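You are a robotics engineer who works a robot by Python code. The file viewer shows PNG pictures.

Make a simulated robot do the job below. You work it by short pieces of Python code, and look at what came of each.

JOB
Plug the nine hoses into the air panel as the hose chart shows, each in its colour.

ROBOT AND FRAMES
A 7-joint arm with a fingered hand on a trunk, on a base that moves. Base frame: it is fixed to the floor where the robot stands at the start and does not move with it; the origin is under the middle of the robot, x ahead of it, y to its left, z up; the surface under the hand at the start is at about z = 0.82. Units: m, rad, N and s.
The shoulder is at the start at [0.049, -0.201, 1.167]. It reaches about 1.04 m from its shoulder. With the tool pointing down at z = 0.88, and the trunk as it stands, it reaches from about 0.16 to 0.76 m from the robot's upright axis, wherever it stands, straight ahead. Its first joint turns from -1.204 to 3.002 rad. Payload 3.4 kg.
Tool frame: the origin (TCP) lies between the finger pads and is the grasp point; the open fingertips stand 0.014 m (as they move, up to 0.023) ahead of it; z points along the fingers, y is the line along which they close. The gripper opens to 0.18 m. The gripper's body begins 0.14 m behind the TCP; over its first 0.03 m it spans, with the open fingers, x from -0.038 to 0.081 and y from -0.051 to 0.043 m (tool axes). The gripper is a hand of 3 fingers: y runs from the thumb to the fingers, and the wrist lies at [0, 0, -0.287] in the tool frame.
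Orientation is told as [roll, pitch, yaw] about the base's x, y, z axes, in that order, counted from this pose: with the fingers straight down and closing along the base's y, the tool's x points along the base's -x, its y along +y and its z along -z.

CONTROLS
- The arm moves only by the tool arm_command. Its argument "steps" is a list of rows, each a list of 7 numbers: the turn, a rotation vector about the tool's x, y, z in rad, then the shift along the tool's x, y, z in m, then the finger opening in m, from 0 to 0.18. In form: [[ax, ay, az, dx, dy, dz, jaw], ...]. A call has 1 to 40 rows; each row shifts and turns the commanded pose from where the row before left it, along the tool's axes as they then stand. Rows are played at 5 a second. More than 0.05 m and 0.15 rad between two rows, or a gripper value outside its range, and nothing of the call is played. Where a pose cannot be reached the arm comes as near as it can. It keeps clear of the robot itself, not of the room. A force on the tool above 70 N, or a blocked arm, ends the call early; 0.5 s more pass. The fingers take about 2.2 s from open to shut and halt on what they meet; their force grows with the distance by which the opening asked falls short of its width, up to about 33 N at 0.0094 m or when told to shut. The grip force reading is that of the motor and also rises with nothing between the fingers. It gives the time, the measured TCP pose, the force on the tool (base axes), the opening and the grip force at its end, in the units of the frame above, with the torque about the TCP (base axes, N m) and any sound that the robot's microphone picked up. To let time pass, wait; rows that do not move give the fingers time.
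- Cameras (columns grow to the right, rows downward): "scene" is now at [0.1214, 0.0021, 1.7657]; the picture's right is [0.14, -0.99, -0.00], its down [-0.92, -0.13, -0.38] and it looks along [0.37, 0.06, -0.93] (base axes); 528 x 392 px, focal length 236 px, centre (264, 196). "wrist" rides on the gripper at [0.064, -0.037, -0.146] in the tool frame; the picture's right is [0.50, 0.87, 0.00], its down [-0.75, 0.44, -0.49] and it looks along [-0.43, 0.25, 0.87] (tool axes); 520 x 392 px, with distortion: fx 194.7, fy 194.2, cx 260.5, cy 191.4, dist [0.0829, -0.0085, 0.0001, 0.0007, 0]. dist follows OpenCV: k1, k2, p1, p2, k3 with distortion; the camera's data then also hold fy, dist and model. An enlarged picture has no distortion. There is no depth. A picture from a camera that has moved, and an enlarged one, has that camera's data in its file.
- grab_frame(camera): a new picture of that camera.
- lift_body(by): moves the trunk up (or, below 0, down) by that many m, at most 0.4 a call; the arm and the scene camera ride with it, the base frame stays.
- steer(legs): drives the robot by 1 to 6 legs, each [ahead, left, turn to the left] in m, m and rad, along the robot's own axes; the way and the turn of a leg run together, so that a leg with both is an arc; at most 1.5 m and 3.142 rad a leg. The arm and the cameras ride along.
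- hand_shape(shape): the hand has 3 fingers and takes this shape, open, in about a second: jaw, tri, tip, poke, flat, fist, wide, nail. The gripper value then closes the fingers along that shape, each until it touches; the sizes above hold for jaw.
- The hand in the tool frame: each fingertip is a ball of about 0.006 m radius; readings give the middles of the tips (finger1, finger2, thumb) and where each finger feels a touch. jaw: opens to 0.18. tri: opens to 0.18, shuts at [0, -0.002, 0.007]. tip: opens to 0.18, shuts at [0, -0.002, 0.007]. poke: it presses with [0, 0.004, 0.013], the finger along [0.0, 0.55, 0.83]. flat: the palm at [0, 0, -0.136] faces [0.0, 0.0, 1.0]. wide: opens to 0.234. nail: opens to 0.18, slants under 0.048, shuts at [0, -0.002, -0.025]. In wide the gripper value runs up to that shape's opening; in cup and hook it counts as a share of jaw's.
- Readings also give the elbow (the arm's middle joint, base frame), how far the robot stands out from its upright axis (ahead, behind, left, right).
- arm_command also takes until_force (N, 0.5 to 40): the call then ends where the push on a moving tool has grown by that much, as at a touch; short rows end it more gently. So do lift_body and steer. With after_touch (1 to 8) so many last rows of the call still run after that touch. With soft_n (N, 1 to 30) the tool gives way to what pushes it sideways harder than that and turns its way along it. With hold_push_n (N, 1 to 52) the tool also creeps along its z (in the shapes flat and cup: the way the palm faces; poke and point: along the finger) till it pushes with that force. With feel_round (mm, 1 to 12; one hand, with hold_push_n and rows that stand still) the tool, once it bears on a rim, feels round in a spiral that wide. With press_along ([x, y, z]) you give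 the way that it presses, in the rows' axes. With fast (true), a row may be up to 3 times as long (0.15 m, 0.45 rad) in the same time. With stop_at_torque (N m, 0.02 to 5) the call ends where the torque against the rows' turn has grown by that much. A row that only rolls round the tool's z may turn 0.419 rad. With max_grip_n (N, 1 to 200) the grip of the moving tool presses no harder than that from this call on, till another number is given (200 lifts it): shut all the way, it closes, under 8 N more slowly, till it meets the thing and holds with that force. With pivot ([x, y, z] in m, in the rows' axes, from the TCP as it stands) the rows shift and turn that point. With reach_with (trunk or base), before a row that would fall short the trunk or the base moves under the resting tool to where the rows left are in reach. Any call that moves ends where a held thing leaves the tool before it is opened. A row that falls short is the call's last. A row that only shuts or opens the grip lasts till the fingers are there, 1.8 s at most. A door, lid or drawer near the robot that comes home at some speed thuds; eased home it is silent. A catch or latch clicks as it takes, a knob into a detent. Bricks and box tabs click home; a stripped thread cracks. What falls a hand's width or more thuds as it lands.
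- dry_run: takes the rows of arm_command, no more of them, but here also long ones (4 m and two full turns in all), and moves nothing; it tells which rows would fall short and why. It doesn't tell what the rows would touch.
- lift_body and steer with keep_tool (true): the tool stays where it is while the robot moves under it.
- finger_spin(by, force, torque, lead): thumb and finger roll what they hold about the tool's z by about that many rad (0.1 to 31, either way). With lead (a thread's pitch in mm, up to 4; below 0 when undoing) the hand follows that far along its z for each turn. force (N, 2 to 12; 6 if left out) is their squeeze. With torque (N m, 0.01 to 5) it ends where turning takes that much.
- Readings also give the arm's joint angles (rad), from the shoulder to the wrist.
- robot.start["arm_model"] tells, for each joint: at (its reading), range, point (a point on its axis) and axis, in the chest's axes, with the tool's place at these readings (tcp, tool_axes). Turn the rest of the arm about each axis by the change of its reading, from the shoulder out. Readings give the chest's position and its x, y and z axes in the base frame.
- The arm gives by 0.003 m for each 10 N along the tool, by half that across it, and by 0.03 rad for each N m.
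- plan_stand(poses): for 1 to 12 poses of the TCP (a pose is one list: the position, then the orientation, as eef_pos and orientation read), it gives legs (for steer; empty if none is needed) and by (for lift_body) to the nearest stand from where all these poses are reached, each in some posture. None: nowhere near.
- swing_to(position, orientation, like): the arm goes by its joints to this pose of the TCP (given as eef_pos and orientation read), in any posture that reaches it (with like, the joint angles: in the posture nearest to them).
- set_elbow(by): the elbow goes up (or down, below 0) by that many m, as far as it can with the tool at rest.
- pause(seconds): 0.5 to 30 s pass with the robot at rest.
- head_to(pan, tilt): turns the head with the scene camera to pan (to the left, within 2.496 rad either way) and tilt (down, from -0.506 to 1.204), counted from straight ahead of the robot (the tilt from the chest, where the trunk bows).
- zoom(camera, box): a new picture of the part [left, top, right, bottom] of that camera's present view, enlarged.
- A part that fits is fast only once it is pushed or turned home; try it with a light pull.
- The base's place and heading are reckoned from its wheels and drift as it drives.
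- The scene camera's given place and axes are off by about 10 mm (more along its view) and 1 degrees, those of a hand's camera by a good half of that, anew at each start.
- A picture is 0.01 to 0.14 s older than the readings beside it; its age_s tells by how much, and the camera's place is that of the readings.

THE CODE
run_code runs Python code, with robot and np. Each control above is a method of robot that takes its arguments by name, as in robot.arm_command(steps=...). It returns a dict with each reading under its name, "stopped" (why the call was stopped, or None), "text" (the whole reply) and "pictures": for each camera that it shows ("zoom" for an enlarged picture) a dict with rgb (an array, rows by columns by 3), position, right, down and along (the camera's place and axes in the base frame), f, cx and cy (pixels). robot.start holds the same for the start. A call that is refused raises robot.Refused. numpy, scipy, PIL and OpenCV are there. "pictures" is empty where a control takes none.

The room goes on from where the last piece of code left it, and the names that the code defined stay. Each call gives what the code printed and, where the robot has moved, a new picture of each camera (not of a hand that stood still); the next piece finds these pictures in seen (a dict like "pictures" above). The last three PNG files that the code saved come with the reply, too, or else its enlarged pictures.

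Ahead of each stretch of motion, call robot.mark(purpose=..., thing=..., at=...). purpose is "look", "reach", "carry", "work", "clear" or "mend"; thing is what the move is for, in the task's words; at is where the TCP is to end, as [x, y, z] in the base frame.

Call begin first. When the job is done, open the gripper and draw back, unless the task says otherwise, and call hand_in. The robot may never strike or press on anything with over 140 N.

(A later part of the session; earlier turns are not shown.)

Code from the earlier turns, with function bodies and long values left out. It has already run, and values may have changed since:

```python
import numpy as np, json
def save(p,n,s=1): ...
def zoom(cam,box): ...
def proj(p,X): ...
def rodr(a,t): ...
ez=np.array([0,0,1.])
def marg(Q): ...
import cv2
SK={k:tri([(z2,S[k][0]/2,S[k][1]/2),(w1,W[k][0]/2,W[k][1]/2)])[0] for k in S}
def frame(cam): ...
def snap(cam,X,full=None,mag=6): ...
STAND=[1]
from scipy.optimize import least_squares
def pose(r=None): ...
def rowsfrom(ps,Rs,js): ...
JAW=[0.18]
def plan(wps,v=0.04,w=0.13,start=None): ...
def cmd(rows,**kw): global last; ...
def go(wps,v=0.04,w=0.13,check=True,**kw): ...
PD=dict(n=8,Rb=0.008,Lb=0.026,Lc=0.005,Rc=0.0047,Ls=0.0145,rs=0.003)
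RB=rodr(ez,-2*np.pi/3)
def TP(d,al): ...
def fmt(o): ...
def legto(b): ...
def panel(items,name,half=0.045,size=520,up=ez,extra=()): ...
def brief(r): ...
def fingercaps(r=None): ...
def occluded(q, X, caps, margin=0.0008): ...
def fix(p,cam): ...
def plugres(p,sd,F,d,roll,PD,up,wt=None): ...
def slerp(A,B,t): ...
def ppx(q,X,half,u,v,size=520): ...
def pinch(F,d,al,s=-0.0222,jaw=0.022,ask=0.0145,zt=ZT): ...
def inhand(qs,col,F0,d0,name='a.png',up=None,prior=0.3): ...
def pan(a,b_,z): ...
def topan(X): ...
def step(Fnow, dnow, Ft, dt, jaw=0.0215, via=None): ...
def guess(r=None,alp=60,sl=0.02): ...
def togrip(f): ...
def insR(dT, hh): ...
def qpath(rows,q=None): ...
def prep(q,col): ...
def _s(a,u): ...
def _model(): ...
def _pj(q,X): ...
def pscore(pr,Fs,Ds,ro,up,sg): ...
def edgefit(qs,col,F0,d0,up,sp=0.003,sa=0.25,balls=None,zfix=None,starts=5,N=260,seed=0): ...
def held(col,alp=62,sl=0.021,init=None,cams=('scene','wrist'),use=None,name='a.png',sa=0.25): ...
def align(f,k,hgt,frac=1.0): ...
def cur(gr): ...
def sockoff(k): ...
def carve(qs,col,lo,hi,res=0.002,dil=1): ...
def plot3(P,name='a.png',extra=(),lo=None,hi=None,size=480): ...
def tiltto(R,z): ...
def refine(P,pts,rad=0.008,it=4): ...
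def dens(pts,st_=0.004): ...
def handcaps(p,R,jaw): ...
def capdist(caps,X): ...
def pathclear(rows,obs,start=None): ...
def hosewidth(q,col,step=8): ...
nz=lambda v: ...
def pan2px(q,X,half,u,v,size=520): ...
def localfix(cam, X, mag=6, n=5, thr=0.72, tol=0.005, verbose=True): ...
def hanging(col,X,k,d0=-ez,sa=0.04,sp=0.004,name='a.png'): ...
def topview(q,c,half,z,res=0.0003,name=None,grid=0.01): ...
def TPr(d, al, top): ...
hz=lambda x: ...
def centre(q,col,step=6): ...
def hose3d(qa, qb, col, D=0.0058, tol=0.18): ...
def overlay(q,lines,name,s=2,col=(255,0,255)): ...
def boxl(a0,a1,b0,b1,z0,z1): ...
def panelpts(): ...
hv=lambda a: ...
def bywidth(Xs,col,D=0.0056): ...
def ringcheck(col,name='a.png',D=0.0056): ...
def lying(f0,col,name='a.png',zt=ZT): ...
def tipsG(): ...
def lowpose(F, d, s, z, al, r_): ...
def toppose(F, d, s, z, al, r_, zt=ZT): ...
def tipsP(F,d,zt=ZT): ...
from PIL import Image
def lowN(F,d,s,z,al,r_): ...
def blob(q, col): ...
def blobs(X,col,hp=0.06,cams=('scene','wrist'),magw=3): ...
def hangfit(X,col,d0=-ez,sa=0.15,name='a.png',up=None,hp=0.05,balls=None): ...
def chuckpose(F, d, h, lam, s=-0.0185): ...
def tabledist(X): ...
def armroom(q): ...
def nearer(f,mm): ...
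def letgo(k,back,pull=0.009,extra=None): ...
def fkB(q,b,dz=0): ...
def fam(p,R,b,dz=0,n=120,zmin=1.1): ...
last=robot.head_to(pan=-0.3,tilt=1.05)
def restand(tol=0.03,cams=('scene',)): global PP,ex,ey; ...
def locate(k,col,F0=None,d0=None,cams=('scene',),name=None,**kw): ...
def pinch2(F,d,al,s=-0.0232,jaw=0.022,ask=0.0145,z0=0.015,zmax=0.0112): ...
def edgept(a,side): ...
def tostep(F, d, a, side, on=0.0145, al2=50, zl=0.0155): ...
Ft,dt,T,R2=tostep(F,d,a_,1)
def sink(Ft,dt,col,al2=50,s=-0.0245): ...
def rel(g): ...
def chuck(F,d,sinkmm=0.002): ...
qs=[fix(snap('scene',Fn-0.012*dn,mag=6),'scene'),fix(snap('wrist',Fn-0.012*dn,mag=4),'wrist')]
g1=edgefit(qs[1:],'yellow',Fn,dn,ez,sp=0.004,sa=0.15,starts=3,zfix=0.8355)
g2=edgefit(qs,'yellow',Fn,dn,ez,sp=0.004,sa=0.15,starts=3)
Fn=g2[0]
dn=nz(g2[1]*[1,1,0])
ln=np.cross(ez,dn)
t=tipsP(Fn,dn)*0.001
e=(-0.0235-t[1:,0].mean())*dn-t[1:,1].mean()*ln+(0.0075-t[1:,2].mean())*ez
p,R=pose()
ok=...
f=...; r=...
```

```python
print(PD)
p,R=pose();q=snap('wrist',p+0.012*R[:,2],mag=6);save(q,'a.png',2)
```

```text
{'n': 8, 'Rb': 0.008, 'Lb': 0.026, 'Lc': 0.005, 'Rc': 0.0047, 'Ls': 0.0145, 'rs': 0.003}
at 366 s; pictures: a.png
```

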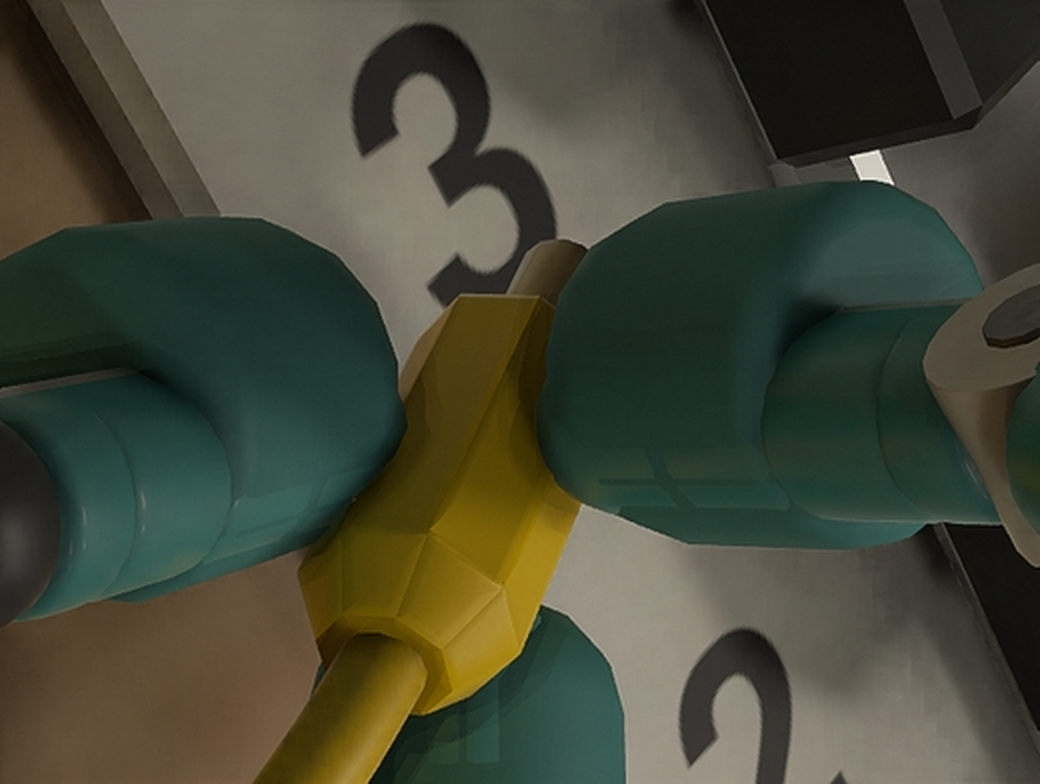

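```python
qf=fix(q,'wrist');pr=prep(qf,'yellow')
im=q['rgb'].copy();im[...,2]=np.clip(pr['m']*255,0,255);im[...,0]=np.where(pr['teal']>0,200,im[...,0]);Image.fromarray(im).resize((1040,784)).save('a.png')
def vtx(F,d,ro,up,ring,i):
    a=np.cross(d,up);a/=np.linalg.norm(a);b=np.cross(a,d);t=ro-np.pi/2+np.pi/8+i*np.pi/4
    r_,s_=[(PD['Rb'],0),(PD['Rb'],-PD['Lb']),(PD['Rc'],-PD['Lb']-PD['Lc'])][ring];return F+s_*d+r_*(np.cos(t)*a+np.sin(t)*b)
pts=[(0,0,457,295),(0,1,537,297),(1,1,430,533),(1,2,503,585),(1,0,352,531),(1,-1,300,572),(1,3,522,652),(2,1,396,617),(2,2,442,652),(2,0,343,617)]
RG=R@RB.T;up=-RG[:,1];bestr=None
for sg in (1,-1):
  for ro in np.arange(8)*np.pi/4:
    F0,d0=guess(alp=70,sl=0.018)
    fr=lambda x:np.concatenate([proj(qf,vtx(x[:3],nz(d0+x[3]*RG[:,0]+x[4]*RG[:,1]),x[5],up,r_,sg*i))-[u/2,v/2] for r_,i,u,v in pts])
    rr=least_squares(fr,np.r_[F0,0,0,ro],x_scale=[0.001]*3+[0.05]*3)
    if bestr is None or rr.cost<bestr.cost: bestr=rr
x=bestr.x;g=(x[:3],nz(d0+x[3]*RG[:,0]+x[4]*RG[:,1]),x[5]%(np.pi/4));dG=RG.T@g[1]
print(np.sqrt(2*bestr.cost/20),(RG.T@(g[0]-p)*1000).round(1),np.degrees(np.arctan2(dG[2],-dG[1])),np.degrees(np.arcsin(dG[0])),[(round(1000*np.linalg.norm(np.cross(p+R@np.array(t)-g[0],g[1])),1),round(1000*(p+R@np.array(t)-g[0])@g[1],1)) for t in last['fingertips']])
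print([pscore(pr,g[0][None],g[1][None],np.array([g[2]]),up,s) for s in (3.0,1.6,0.9)])
panel([(qf,[g],g[0]-0.012*g[1])],'b.png',half=0.025,up=up,size=700)
```

```text
1.1982144793365526 [ 1.1 -2.5 25.3] 67.63031764385231 -5.462999418747184 [(np.float64(16.6), np.float64(-13.0)), (np.float64(7.2), np.float64(-22.5)), (np.float64(14.4), np.float64(-20.5))]
[array([13.77672298]), array([13.51169279]), array([11.31822838])]
at 366 s; pictures: a.png, b.png
```

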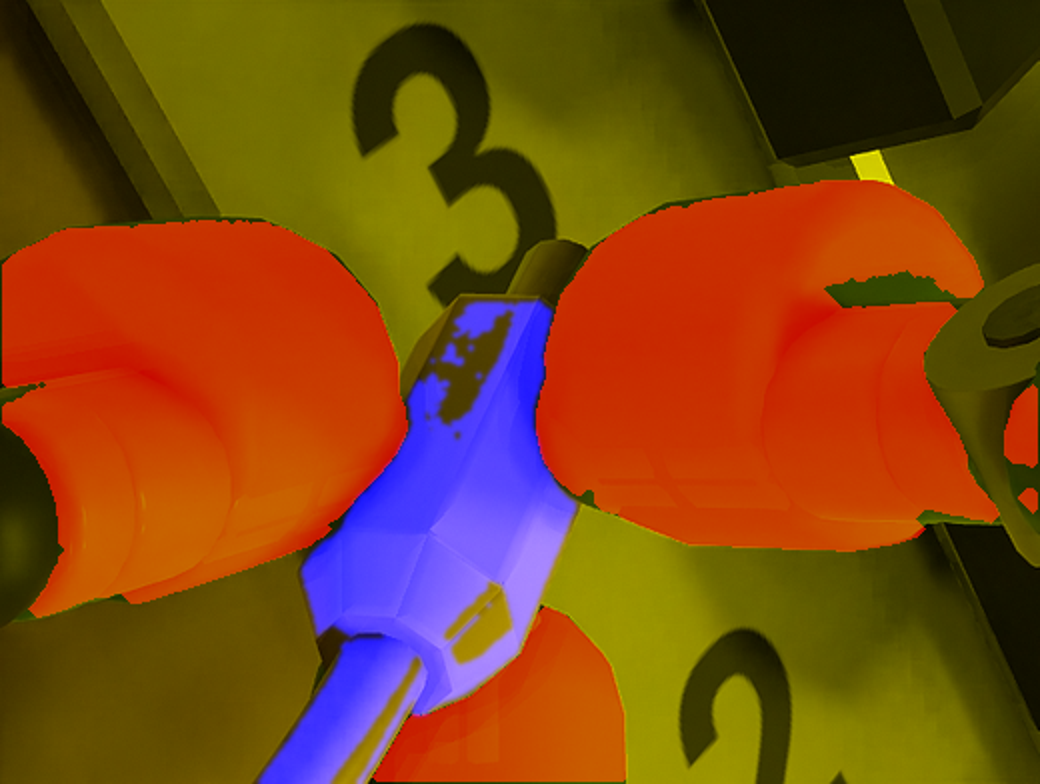

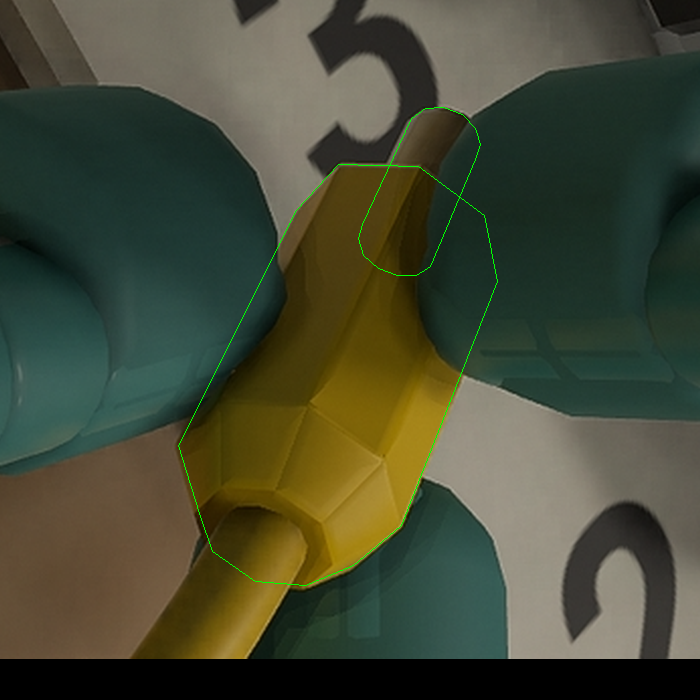

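```python
def cmask(rgb,col):
    a=cv2.GaussianBlur(rgb.astype(np.float32),(0,0),0.8);R_,G_,B_=a[...,0],a[...,1],a[...,2];s=R_+G_+B_+15
    if col=='blue': m=((B_-G_)/s>0.07)&((B_-R_)/s>0.15)
    elif col=='yellow': m=((G_-B_)/s>0.215)&(G_/(R_+1)>0.62)&(R_>G_)
    else: m=((R_-G_)/s>0.27)
    teal=((G_-R_)/s>0.10)&((B_-G_)/s<0.05)
    return m,teal
def rayfit(q,col,F0,d0,up,sa=0.2,sl=0.002,sd=0.006,starts=4,N=240,seed=0):
    # one view: wide freedom along the view ray, narrow across it
    pr=prep(q,col);a=np.cross(d0,up);a/=np.linalg.norm(a);b=np.cross(a,d0);C0=F0-0.018*d0;g=np.random.default_rng(seed)
    v=nz(C0-q['position']);e1=nz(np.cross(v,d0));e2=np.cross(v,e1);B=np.array([e1,e2,v]);S=np.array([sl,sl,sd,sa,sa])
    def unp(x):
        D=d0+x[:,3:4]*a+x[:,4:5]*b;D/=np.linalg.norm(D,axis=1)[:,None];return C0+x[:,:3]@B+0.018*D,D,x[:,5]
    def sc(x,sg): return pscore(pr,*unp(x),up,sg)-0.3*((x[:,:5]/S)**2).sum(1)
    x=g.normal(size=(9000,6))*np.r_[S*[1,1,0.6,1,1],0];x[:,5]=g.uniform(0,np.pi/4,len(x));s=np.concatenate([sc(x[i:i+1000],3.0) for i in range(0,len(x),1000)]);res=[]
    for i in np.argsort(-s)[:starts]:
        mu=x[i];Cv=np.diag(np.r_[0.0007,0.0007,0.003,0.07,0.07,0.2]**2)
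        for sg in (3.0,3.0,3.0,1.6,1.6,1.6,1.6,0.9,0.9,0.9,0.9):
            xs_=g.multivariate_normal(mu,Cv,N);xs_[0]=mu;s_=sc(xs_,sg);el=xs_[np.argsort(-s_)[:N//10]];Cv=0.3*Cv+0.9*np.cov(el.T)+0.3*np.outer(el.mean(0)-mu,el.mean(0)-mu);mu=el.mean(0)
        res.append((sc(mu[None],0.9)[0],mu))
    res.sort(key=lambda t:-t[0]);Fs,D,ro=unp(np.array([t[1] for t in res]))
    print('scores',[round(float(t[0]),1) for t in res],'ang',np.degrees(np.arccos(np.clip(D@D[0],-1,1))).round(1),end=' ')
    return Fs[0],D[0],ro[0]
def held2(col,init=None,alp=70,name='a.png',sa=0.2,scene=False):
    p,R=pose();RG=R@RB.T;F0,d0=init or guess(alp=alp,sl=0.018);up=-RG[:,1]
    q=fix(snap('wrist',F0-0.010*d0,mag=5),'wrist');f=rayfit(q,col,F0,d0,up,sa=sa);c=q['position']
    balls=np.array([p+R@np.array(t) for t in last['fingertips']]);ks=np.linspace(0.9,1.1,201)
    bd=lambda k:np.linalg.norm(np.cross(balls-(c+k*(f[0]-c)),f[1]),axis=1)
    k=ks[np.argmin([bd(k).var()*3/0.0009**2+((k-0.98)/0.02)**2 for k in ks])];F=c+k*(f[0]-c);dG=RG.T@f[1]
    print('k',round(k,3),'| tilt',np.degrees(np.arccos(-f[1][2])).round(1),'G: F',(RG.T@(F-p)*1000).round(1),'alpha',np.degrees(np.arctan2(dG[2],-dG[1])).round(1),'side',np.degrees(np.arcsin(dG[0])).round(1),'ball dist',(bd(k)*1000).round(1),'ball s',((balls-F)@f[1]*1000).round(1))
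    if name: panel([(q,[f],f[0]-0.012*f[1])]+([(fix(snap('scene',F),'scene'),[(F,f[1],f[2])],F-0.012*f[1])] if scene else []),name,half=0.027,up=up)
    return F,f[1],f[2]
f=held2('yellow',scene=True)
```

```text
scores [26.7, 26.7, 26.7, 26.6] ang [0.  0.  0.1 0.1] k 0.953 | tilt 72.8 G: F [-1.4 -3.4 18.1] alpha 69.4 side -3.9 ball dist [12.3 11.8 12. ] ball s [ -7.3 -16.  -14.6]
at 371 s; pictures: a.png
```

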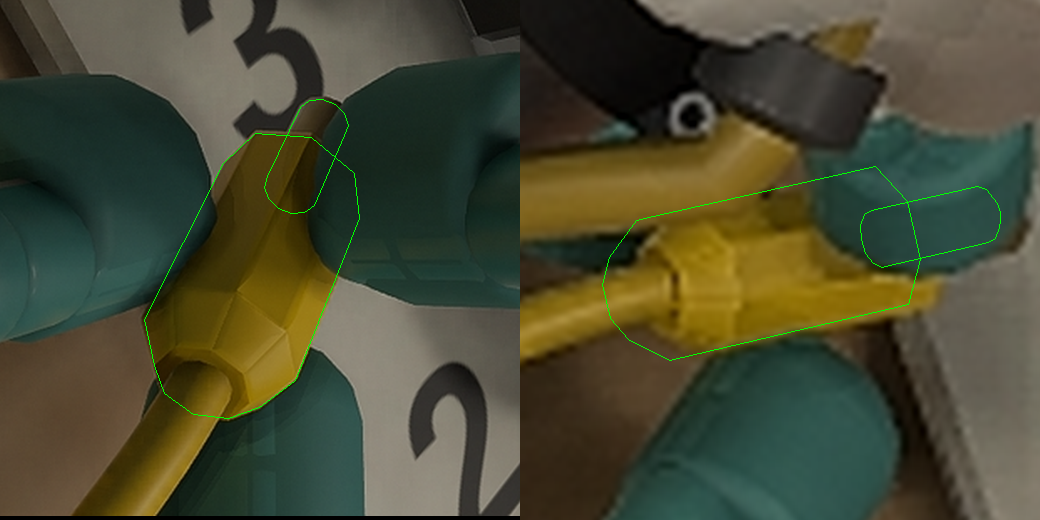

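```python
def held2(col,init=None,alp=70,name='a.png',sa=0.2,scene=False):
    p,R=pose();RG=R@RB.T;F0,d0=init or guess(alp=alp,sl=0.018);up=-RG[:,1]
    q=fix(snap('wrist',F0-0.010*d0,mag=5),'wrist');c=q['position'];f=rayfit(q,col,c+(F0-c)/0.972,d0,up,sa=sa)
    balls=np.array([p+R@np.array(t) for t in last['fingertips']]);ks=np.linspace(0.9,1.1,201)
    bd=lambda k:np.linalg.norm(np.cross(balls-(c+k*(f[0]-c)),f[1]),axis=1)
    k=ks[np.argmin([bd(k).var()*3/0.0015**2+((k-0.975)/0.008)**2 for k in ks])];F=c+k*(f[0]-c);dG=RG.T@f[1]
    print('k',round(k,3),'| tilt',np.degrees(np.arccos(-f[1][2])).round(1),'G: F',(RG.T@(F-p)*1000).round(1),'alpha',np.degrees(np.arctan2(dG[2],-dG[1])).round(1),'side',np.degrees(np.arcsin(dG[0])).round(1),'ball dist',(bd(k)*1000).round(1),'ball s',((balls-F)@f[1]*1000).round(1))
    if name: panel([(q,[f],f[0]-0.012*f[1])]+([(fix(snap('scene',F),'scene'),[(F,f[1],f[2])],F-0.012*f[1])] if scene else []),name,half=0.027,up=up)
    return F,f[1],f[2]
f=held2('yellow',init=f[:2],name=None);gr=togrip(f)
p,R=pose()
wps=[(np.array([0.585,0.32,1.0]),TP(hv(275),np.radians(35)),None),(np.array([0.57,0.31,1.18]),TP(hv(268),np.radians(5)),None),(np.array([0.52,0.28,1.31]),TP(hv(262),np.radians(-15)),None),(np.array([0.42,0.25,1.32]),TP(hv(255),np.radians(-20)),None)]
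rows=plan(wps,0.04,0.13);Q=qpath(rows);print(Q[::2].round(2),Q[-1].round(2));print(robot.dry_run(steps=rows)['text'])
S2=[-0.13,-0.05,0.4];Ri=insR(gr[1],hv(95))
for nm,X,Rr in (('SR',SK['SR']+[0,0,0.03],Ri),('front',np.array([0.30,-0.2,1.05]),Ri)):
    q_=fam(X,Rr,S2,zmin=1.05);print(nm,None if q_ is None else (q_.round(2),marg(q_).round(2),fkB(q_,S2)[2][3].round(2)))
```

```text
scores [29.7, 29.7, 29.6, 29.4] ang [0. 0. 0. 0.] k 0.967 | tilt 68.4 G: F [-0.3 -2.5 20.6] alpha 73.8 side -3.8 ball dist [13.4 10.5 12.9] ball s [-10.3 -17.6 -16.3]
[[ 2.02  0.4  -2.19  1.95  1.59 -1.84 -2.26  0.  ]
 [ 2.13  0.47 -2.05  1.94  1.73 -1.84 -2.33  0.  ]
 [ 2.25  0.59 -1.93  1.91  1.86 -1.85 -2.42  0.  ]
 [ 2.34  0.7  -1.82  1.82  2.01 -1.87 -2.5   0.  ]
 [ 2.43  0.77 -1.73  1.7   2.14 -1.9  -2.54  0.  ]
 [ 2.52  0.83 -1.65  1.58  2.27 -1.96 -2.53  0.  ]
 [ 2.61  0.96 -1.61  1.63  2.37 -1.95 -2.43  0.  ]
 [ 2.74  1.13 -1.58  1.82  2.48 -1.97 -2.23  0.  ]] [ 2.74  1.13 -1.58  1.82  2.48 -1.97 -2.23  0.  ]
every row is in reach
fingertips at the last pose, as now bent (base frame): [[0.414, 0.239, 1.308], [0.409, 0.259, 1.316], [0.429, 0.253, 1.315]]
SR (array([ 1.58,  0.94, -1.38,  1.71,  1.73, -1.48, -2.58]), np.float64(0.42), array([ 0.34, -0.39,  1.15]))
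front (array([ 0.45,  2.28, -0.09,  2.39,  2.52, -1.15, -2.87]), np.float64(0.12), array([ 0.05, -0.51,  1.41]))
at 376 s; pictures: scene, wrist, 1413_zoom.png
```

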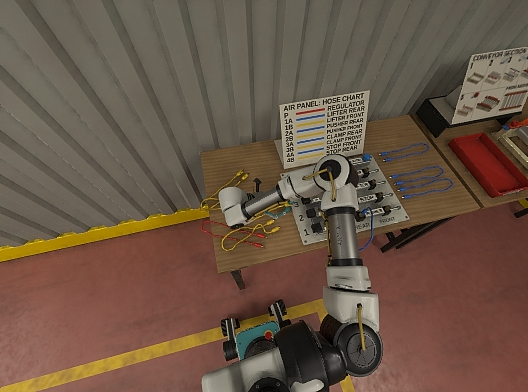

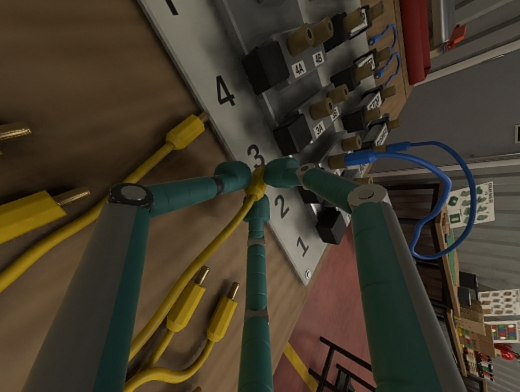

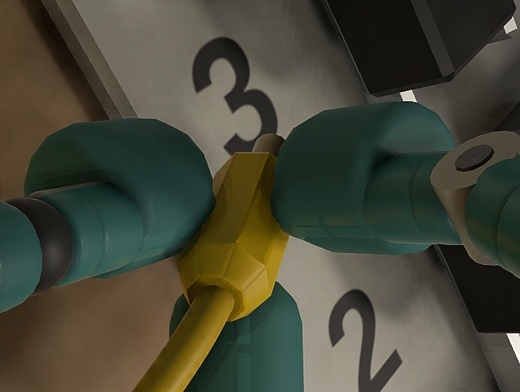

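```python
robot.mark(purpose='carry',thing='yellow hose, lifted clear of the table',at=[0.52,0.28,1.31])
r=go(wps[:3],0.035,0.12);brief(r);print(r['elbow'])
q=snap('scene',np.array([0.56,0.38,0.95]),mag=2.2);save(q,'a.png',2)
```

```text
went 14 rows; err mm [-1.8 -2.6  0.4] deg [-0.4  0.2  0.1] F [-0.1, -1.2, -0.2] stop None q [2.62, 0.904, -1.677, 1.593, 2.363, -1.925, -2.491]
  p [0.5182, 0.2774, 1.3104] F [-0.1, -1.2, -0.2] T [0.0, 0.03, 0.01] w 0.0166 g 8.0
  tipsG [[-0.7, -12.3, 6.2], [10.3, 6.8, 5.6], [-11.7, 5.7, 6.1]]
  touchG [[0.3, -7.9, 7.4], [4.9, 5.3, 5.5], [-6.2, 5.2, 4.4]]
[0.2658, 0.0226, 1.3808]
at 380 s; pictures: scene, wrist, a.png
```

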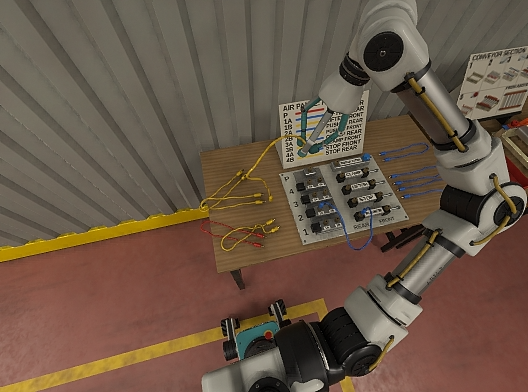

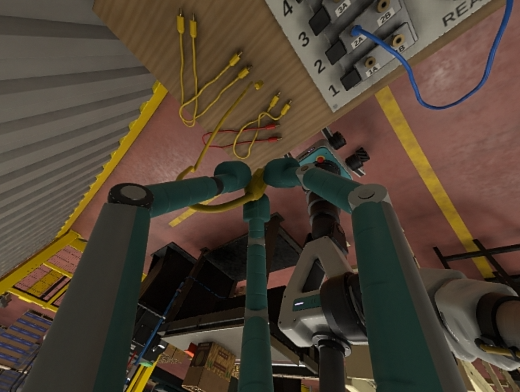

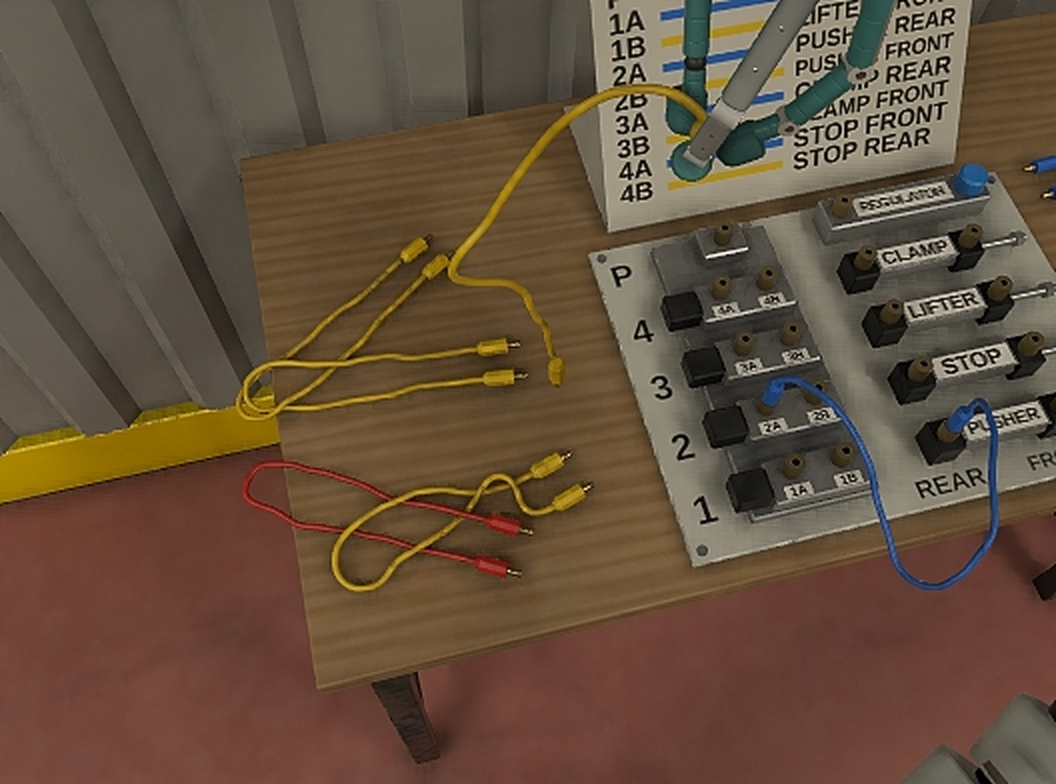

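```python
def legs(bs):
    x,y,th=last['robot x, y, heading'];out=[]
    for b in bs:
        dth=b[2]-th;dv=rodr(ez,-(th+dth/2))@np.array([b[0]-x,b[1]-y,0])
        if abs(dth)>1e-3: dv*=(dth/2)/np.sin(dth/2)
        out.append([float(dv[0]),float(dv[1]),float(dth)]);x,y,th=b
    return out
def drive(bs,**kw):
    global last
    last=robot.steer(legs=legs(bs),**kw);STAND[0]+=1;print('base',last['robot x, y, heading'],last['stopped'],'tcp',last['eef_pos'],'g',last['grasp_force'],last['gripper_width'])
robot.mark(purpose='carry',thing='yellow hose to the front edge, plug to STOP REAR',at=[0.30,-0.2,1.31])
drive([[-0.25,0.28,0.2],[-0.25,-0.12,0.35]])
p,R=pose();Ri=insR(gr[1],hv(88))
wps=[(np.array([0.33,-0.21,1.10]),Ri,None),(np.array([0.40,-0.20,1.02]),Ri,None)]
rows=plan(wps,0.04,0.13);Q=qpath(rows);print(Q[::2].round(2),Q[-1].round(2));print(robot.dry_run(steps=rows)['text'])
q=snap('scene',np.array([0.4,-0.1,0.95]),mag=2.2);save(q,'a.png',2)
```

```text
base [-0.2583, -0.1232, 0.35] None tcp [0.2828, -0.1952, 1.3094] g 7.4 0.0146
[[ 2.59  0.98 -1.7   1.69  2.33 -1.87 -2.48  0.  ]
 [ 2.52  1.08 -1.76  1.84  2.26 -1.75 -2.46  0.  ]
 [ 2.43  1.13 -1.82  1.9   2.18 -1.65 -2.46  0.  ]
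 [ 2.33  1.14 -1.87  1.89  2.1  -1.55 -2.51  0.  ]
 [ 2.21  1.06 -1.91  1.75  2.04 -1.45 -2.61  0.  ]] [ 2.21  1.06 -1.91  1.75  2.04 -1.45 -2.61  0.  ]
every row is in reach
fingertips at the last pose, as now bent (base frame): [[0.399, -0.209, 1.011], [0.388, -0.191, 1.016], [0.409, -0.194, 1.015]]
at 385 s; pictures: scene, wrist, a.png
```

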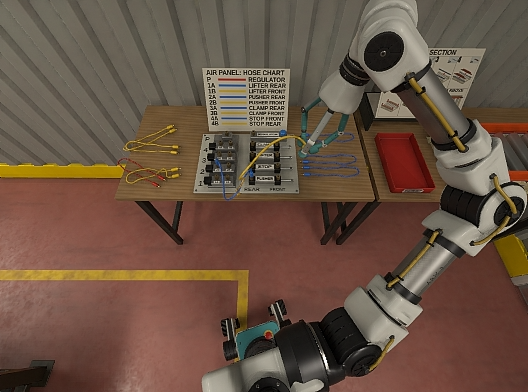

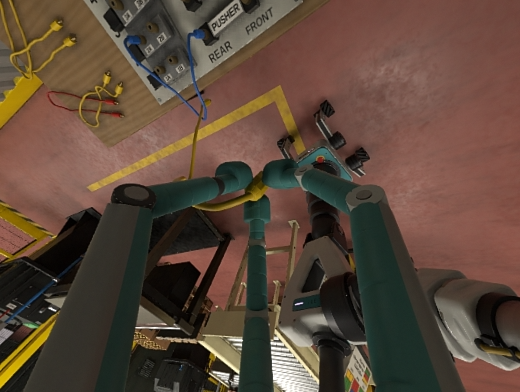

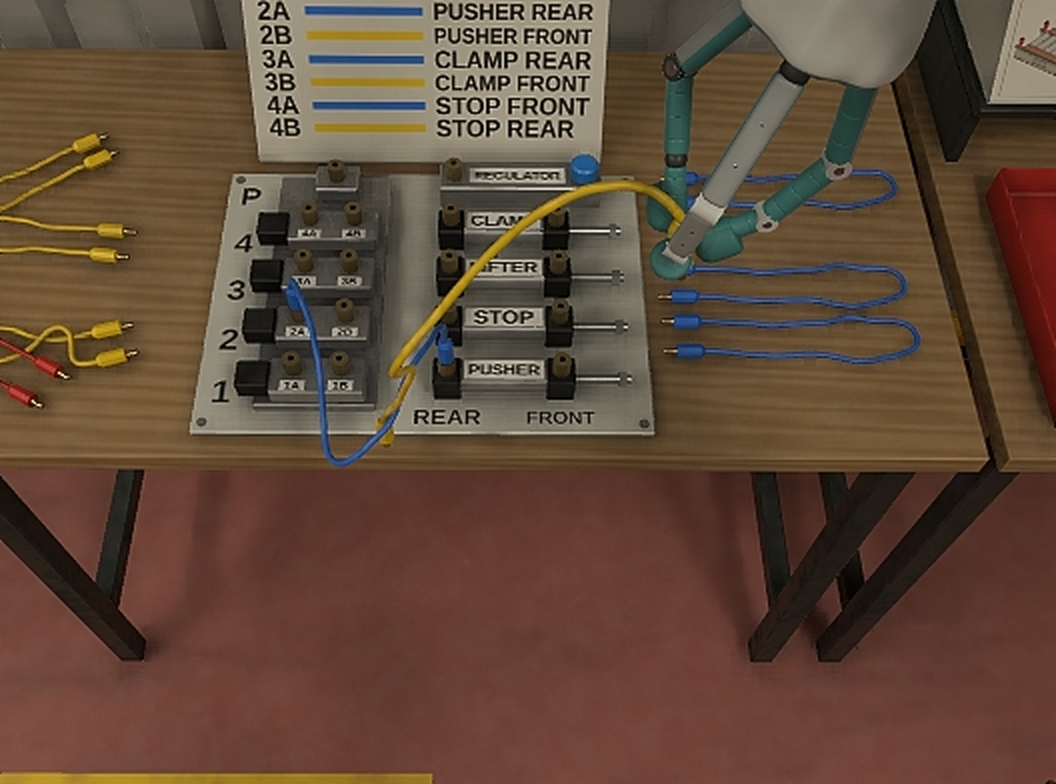

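```python
qs_=fix(snap('scene',np.array([0.36,0.0,0.95]),mag=6),'scene');qw=fix(zoom('wrist',[150,55,260,138]),'wrist')
W_=Image.new('RGB',(1048,392));W_.paste(Image.fromarray(qs_['rgb']),(0,0));W_.paste(Image.fromarray(qw['rgb']),(528,0));W_.resize((1572,588),Image.LANCZOS).save('a.png')
save(frame('scene'),'b.png',2)
```

```text
at 388 s; pictures: a.png, b.png
```

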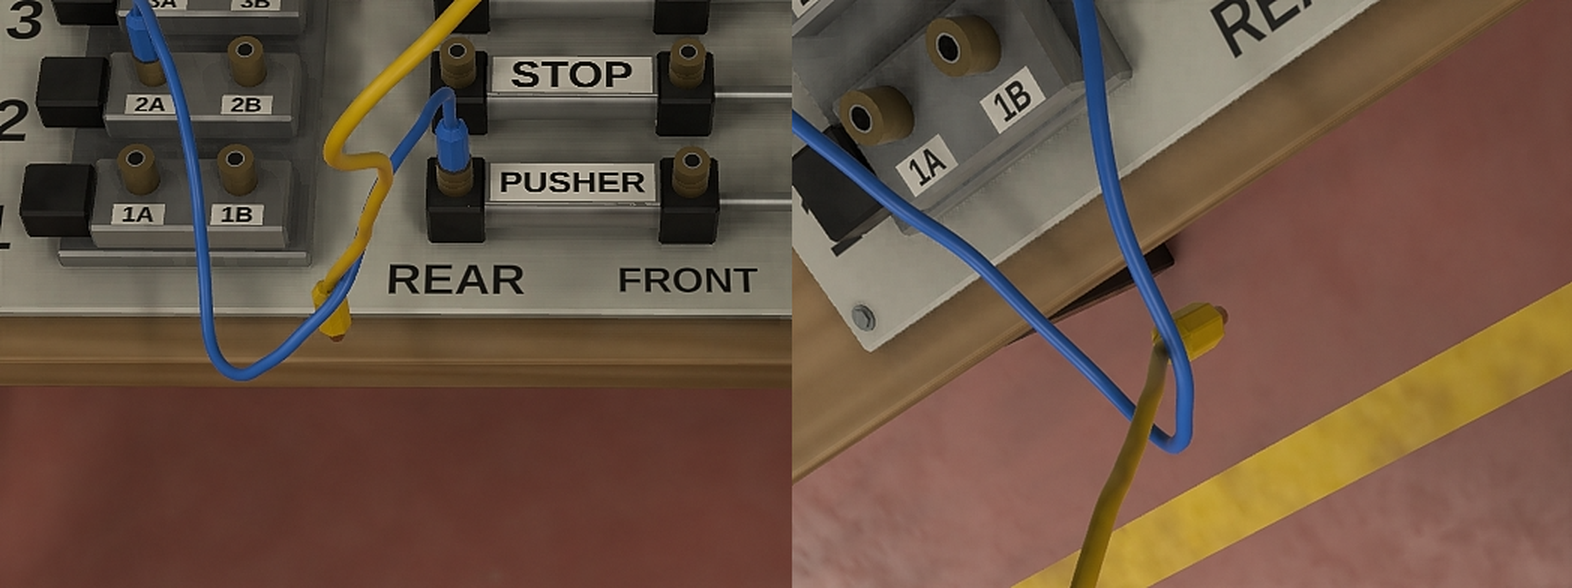

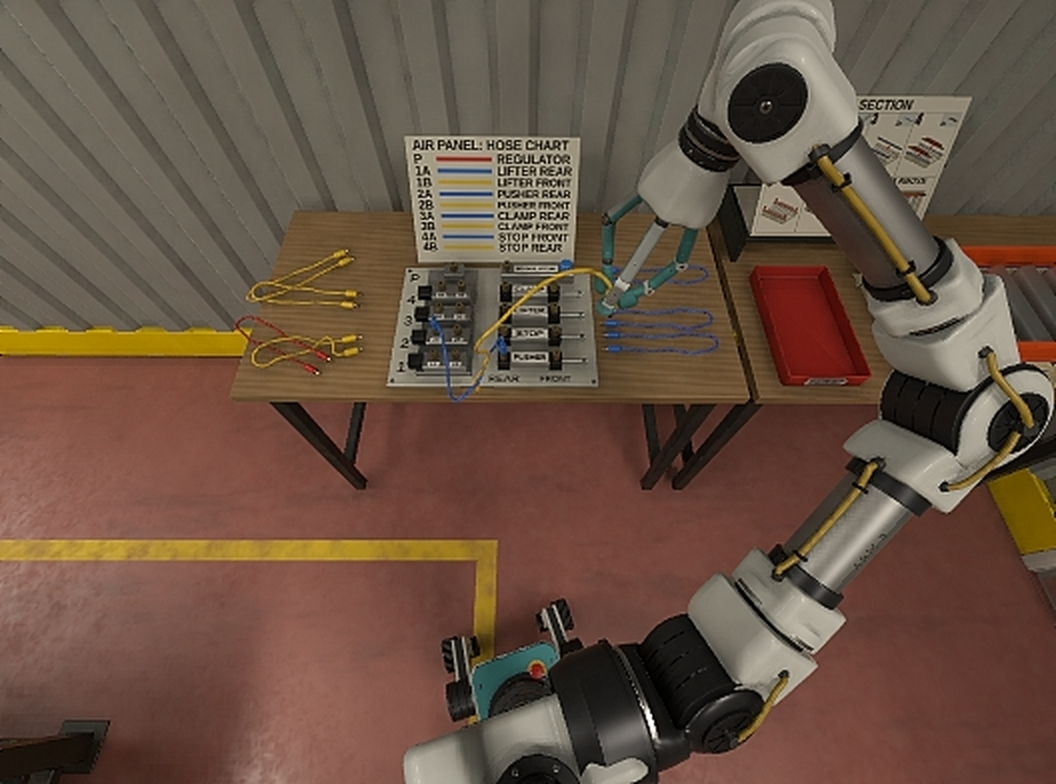

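```python
p,R=pose()
robot.mark(purpose='mend',thing='yellow hose, out of the blue loop',at=(p+[0,0,0.1]).tolist())
last=robot.lift_body(by=0.10);brief(last)
last=robot.pause(seconds=1.5)
q=snap('scene',np.array([0.35,-0.08,1.0]),mag=2.5);save(q,'a.png',2)
```

```text
p [0.2836, -0.195, 1.4081] F [0.6, 0.1, -1.0] T [-0.01, 0.03, -0.01] w 0.0161 g 7.7
  tipsG [[0.2, -11.9, 6.2], [10.4, 6.9, 5.3], [-11.2, 6.0, 5.5]]
  touchG [[-0.1, -6.8, 7.9], [7.6, 6.2, 5.8], [-6.4, 5.5, 5.0]]
at 392 s; pictures: scene, wrist, a.png
```

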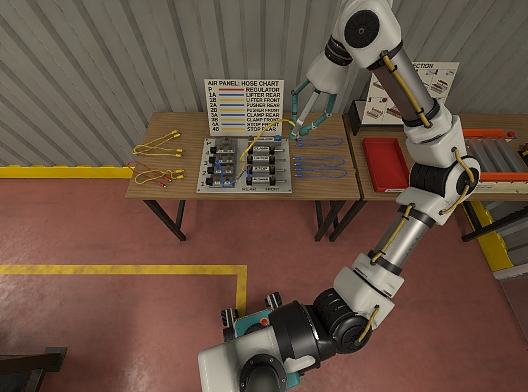

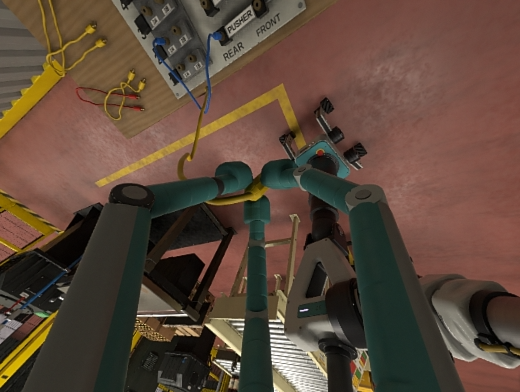

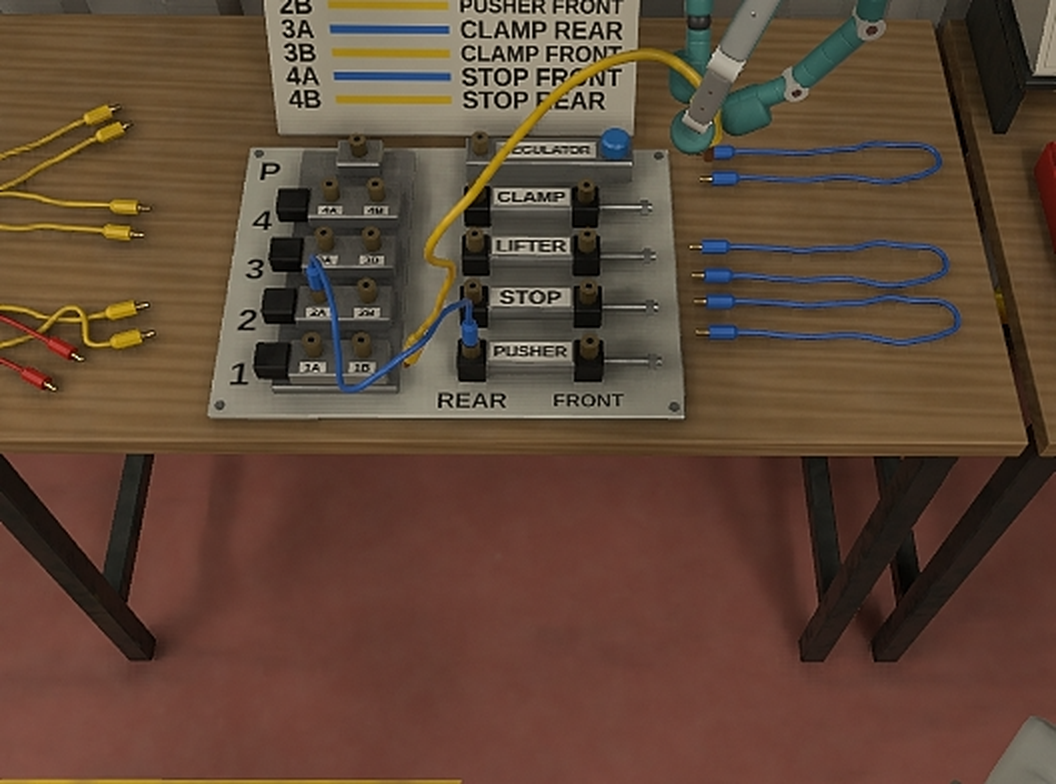

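```python
last=robot.lift_body(by=0.12);brief(last)
last=robot.pause(seconds=1.5)
q=snap('scene',np.array([0.35,-0.08,1.05]),mag=2.5);save(q,'a.png',2)
```

```text
p [0.283, -0.1938, 1.5289] F [0.2, 0.7, -1.2] T [0.0, 0.02, -0.01] w 0.0145 g 7.2
  tipsG [[-1.5, -9.3, 6.0], [11.7, 6.6, 7.4], [-9.7, 5.2, 5.4]]
  touchG [[-0.2, -6.3, 8.1], [8.9, 5.2, 6.7], [-6.9, 4.9, 4.8]]
at 398 s; pictures: scene, wrist, a.png
```

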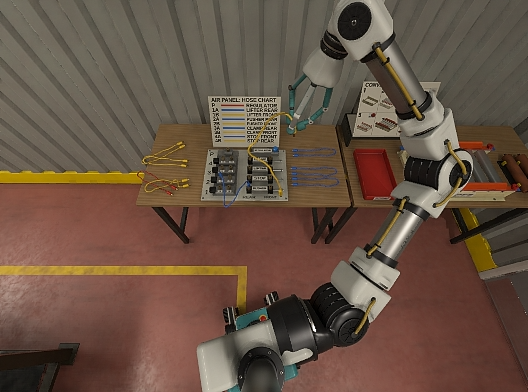

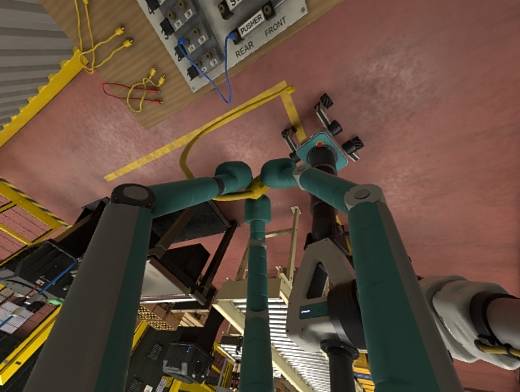

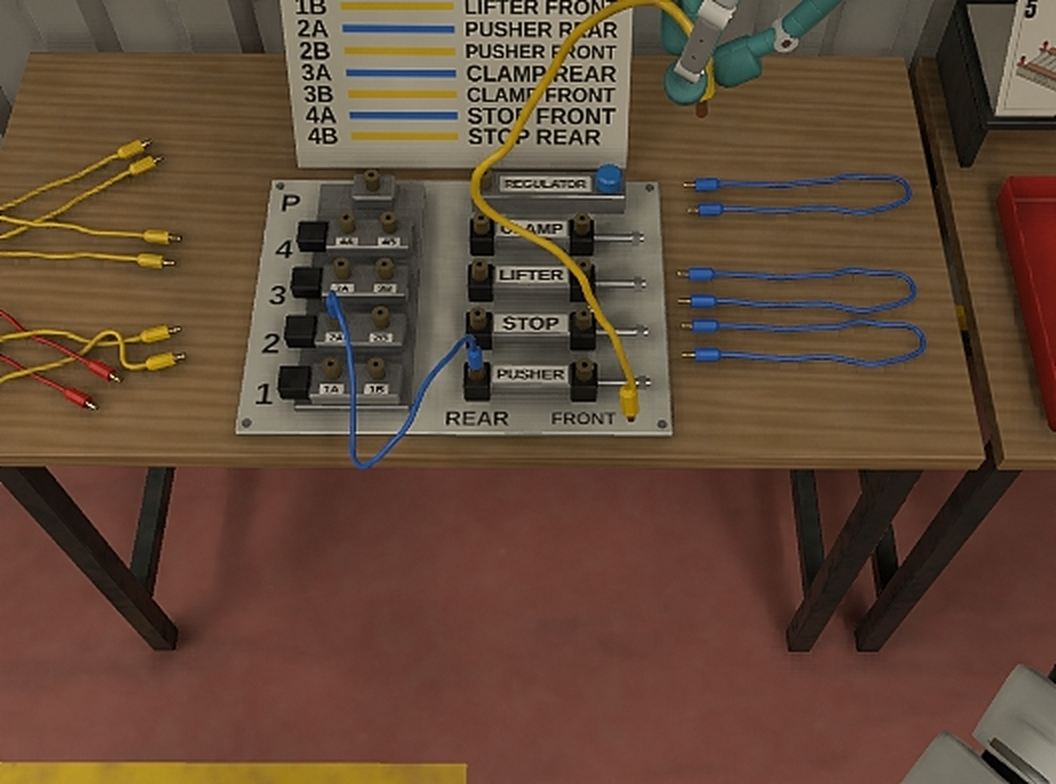

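```python
robot.mark(purpose='carry',thing='yellow hose over the front edge, plug to STOP REAR',at=[0.44,-0.19,1.03])
last=robot.lift_body(by=-0.22)
f=held2('yellow',init=cur(gr),name='b.png');gr=togrip(f);Ri=insR(gr[1],hv(92))
r=go([(np.array([0.29,-0.21,1.14]),Ri,None),(np.array([0.32,-0.21,1.04]),Ri,None)],0.04);print(r['elbow'])
drive([[-0.12,-0.10,0.37]])
q=snap('scene',np.array([0.4,-0.1,0.88]),mag=2.5);save(q,'a.png',2)
```

```text
scores [17.8, 17.7, 15.0, 11.9] ang [0.  0.4 2.9 3.1] k 0.975 | tilt 17.2 G: F [ 7.1 -6.  25.2] alpha 67.0 side 15.5 ball dist [11.2 11.2 10.4] ball s [-18.1 -19.3 -26.3]
went 7 rows; err mm [ 1.6 -1.6  1.1] deg [ 0.1 -0.  -0.1] F [0.0, -0.4, -0.6] stop None q [2.056, 1.44, -1.587, 2.328, 1.758, -1.34, -2.48]
[0.0588, -0.6207, 1.198]
base [-0.1179, -0.0974, 0.374] None tcp [0.4627, -0.177, 1.0427] g 7.5 0.0144
at 407 s; pictures: scene, wrist, b.png, a.png
```

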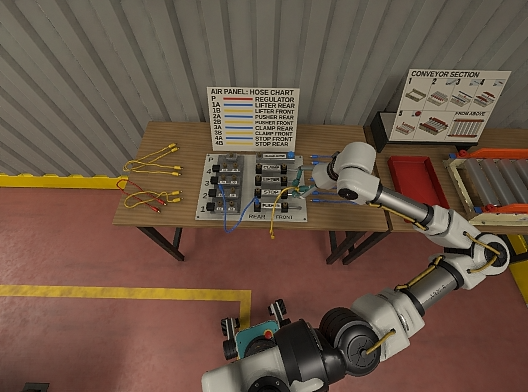

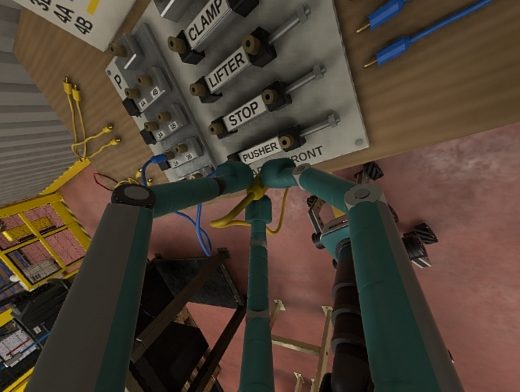

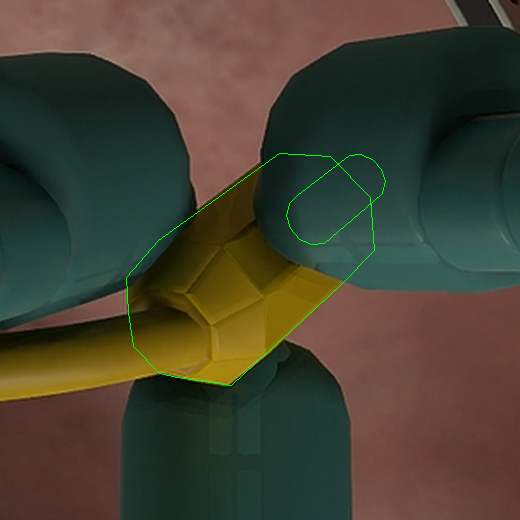

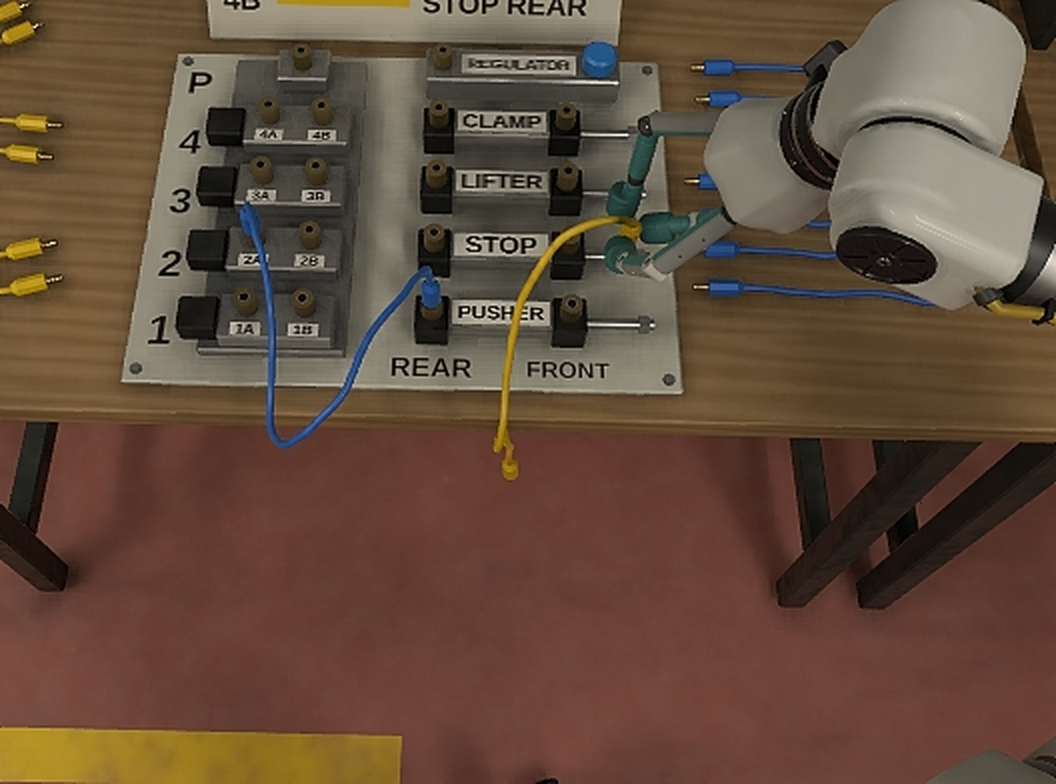

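```python
restand(cams=('wrist',),tol=0.02);k='SR'
Ri=insR(gr[1],hv(92));T=SK[k]+[0,0,0.016]-Ri@(gr[0]+0.0142*gr[1])
wps=[(T+[0,-0.08,0.06],Ri,None),(T+[0,-0.015,0.018],Ri,None),(T,Ri,None)]
robot.mark(purpose='carry',thing='yellow hose plug to STOP REAR',at=T.tolist())
r=go(wps,0.04);brief(r);print(r['elbow'])
f=held2('yellow',init=cur(gr),scene=True);e=sockoff(k)
print('tip off mm',((f[0]+0.0142*f[1]-SK[k]-e)*1000).round(1))
```

```text
wrist P [-4.3  4.9] 0.83 | wrist 4B [-4.   4.6] 0.78 | wrist 3B [-4.2  4.2] 0.8 | wrist LF [-3.4  3.8] 0.81 | wrist SF [-3.3  3.5] 0.77 | wrist PF [-3.2  3.3] 0.78 | 
rms mm 0.049 max 0.19 cal [[ 2.3 -4.   6.6  6.7  3.6  4.4]
 [-0.4  1.1  3.4 -4.1 10.7 -5.5]] sd wrist [0.4 0.4 0.7 0.5 0.6 0.9] stands [[ 9.  -2.8 -4.9]
 [ 8.3 -0.1 -0.5]
 [ 8.1 -0.1 -0.6]
 [ 8.3 -0.3 -0.9]
 [ 9.1 -1.6 -2.7]
 [ 3.7 -3.5 -4.1]] sd sock [0.55 0.55 0.67]
panel shift mm [-4.   3.6] deg 0.23 6
went 6 rows; err mm [ 1.  -1.  -0.3] deg [0.1 0.2 0. ] F [-0.2, 0.5, -0.4] stop None q [1.813, 1.018, -1.726, 2.086, 1.419, -1.072, -2.264]
  p [0.5411, -0.0247, 0.9366] F [-0.2, 0.5, -0.4] T [0.01, 0.0, 0.06] w 0.0134 g 7.6
  tipsG [[-2.0, -10.3, 5.3], [12.9, 4.1, 6.7], [-8.3, 5.2, 5.0]]
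  touchG [[-0.3, -7.1, 6.6], [9.0, 4.3, 5.7], [-5.2, 3.0, 5.8]]
[0.3225, -0.4747, 1.2033]
scores [19.5, 19.5, 19.3, 19.1] ang [0.  1.  1.  0.7] k 0.97 | tilt 21.4 G: F [ 1.8 -3.5 26.3] alpha 77.5 side -3.1 ball dist [12.2 10.4 12. ] ball s [-18.8 -21.4 -22.1]

socket offset mm [ 0.  -1.1  0. ] ['P', '4A', '4B', '3A', '3B', 'CR', 'LR', 'SF', 'PF']
tip off mm [10.4  5.6 18. ]
at 416 s; pictures: scene, wrist, a.png
```

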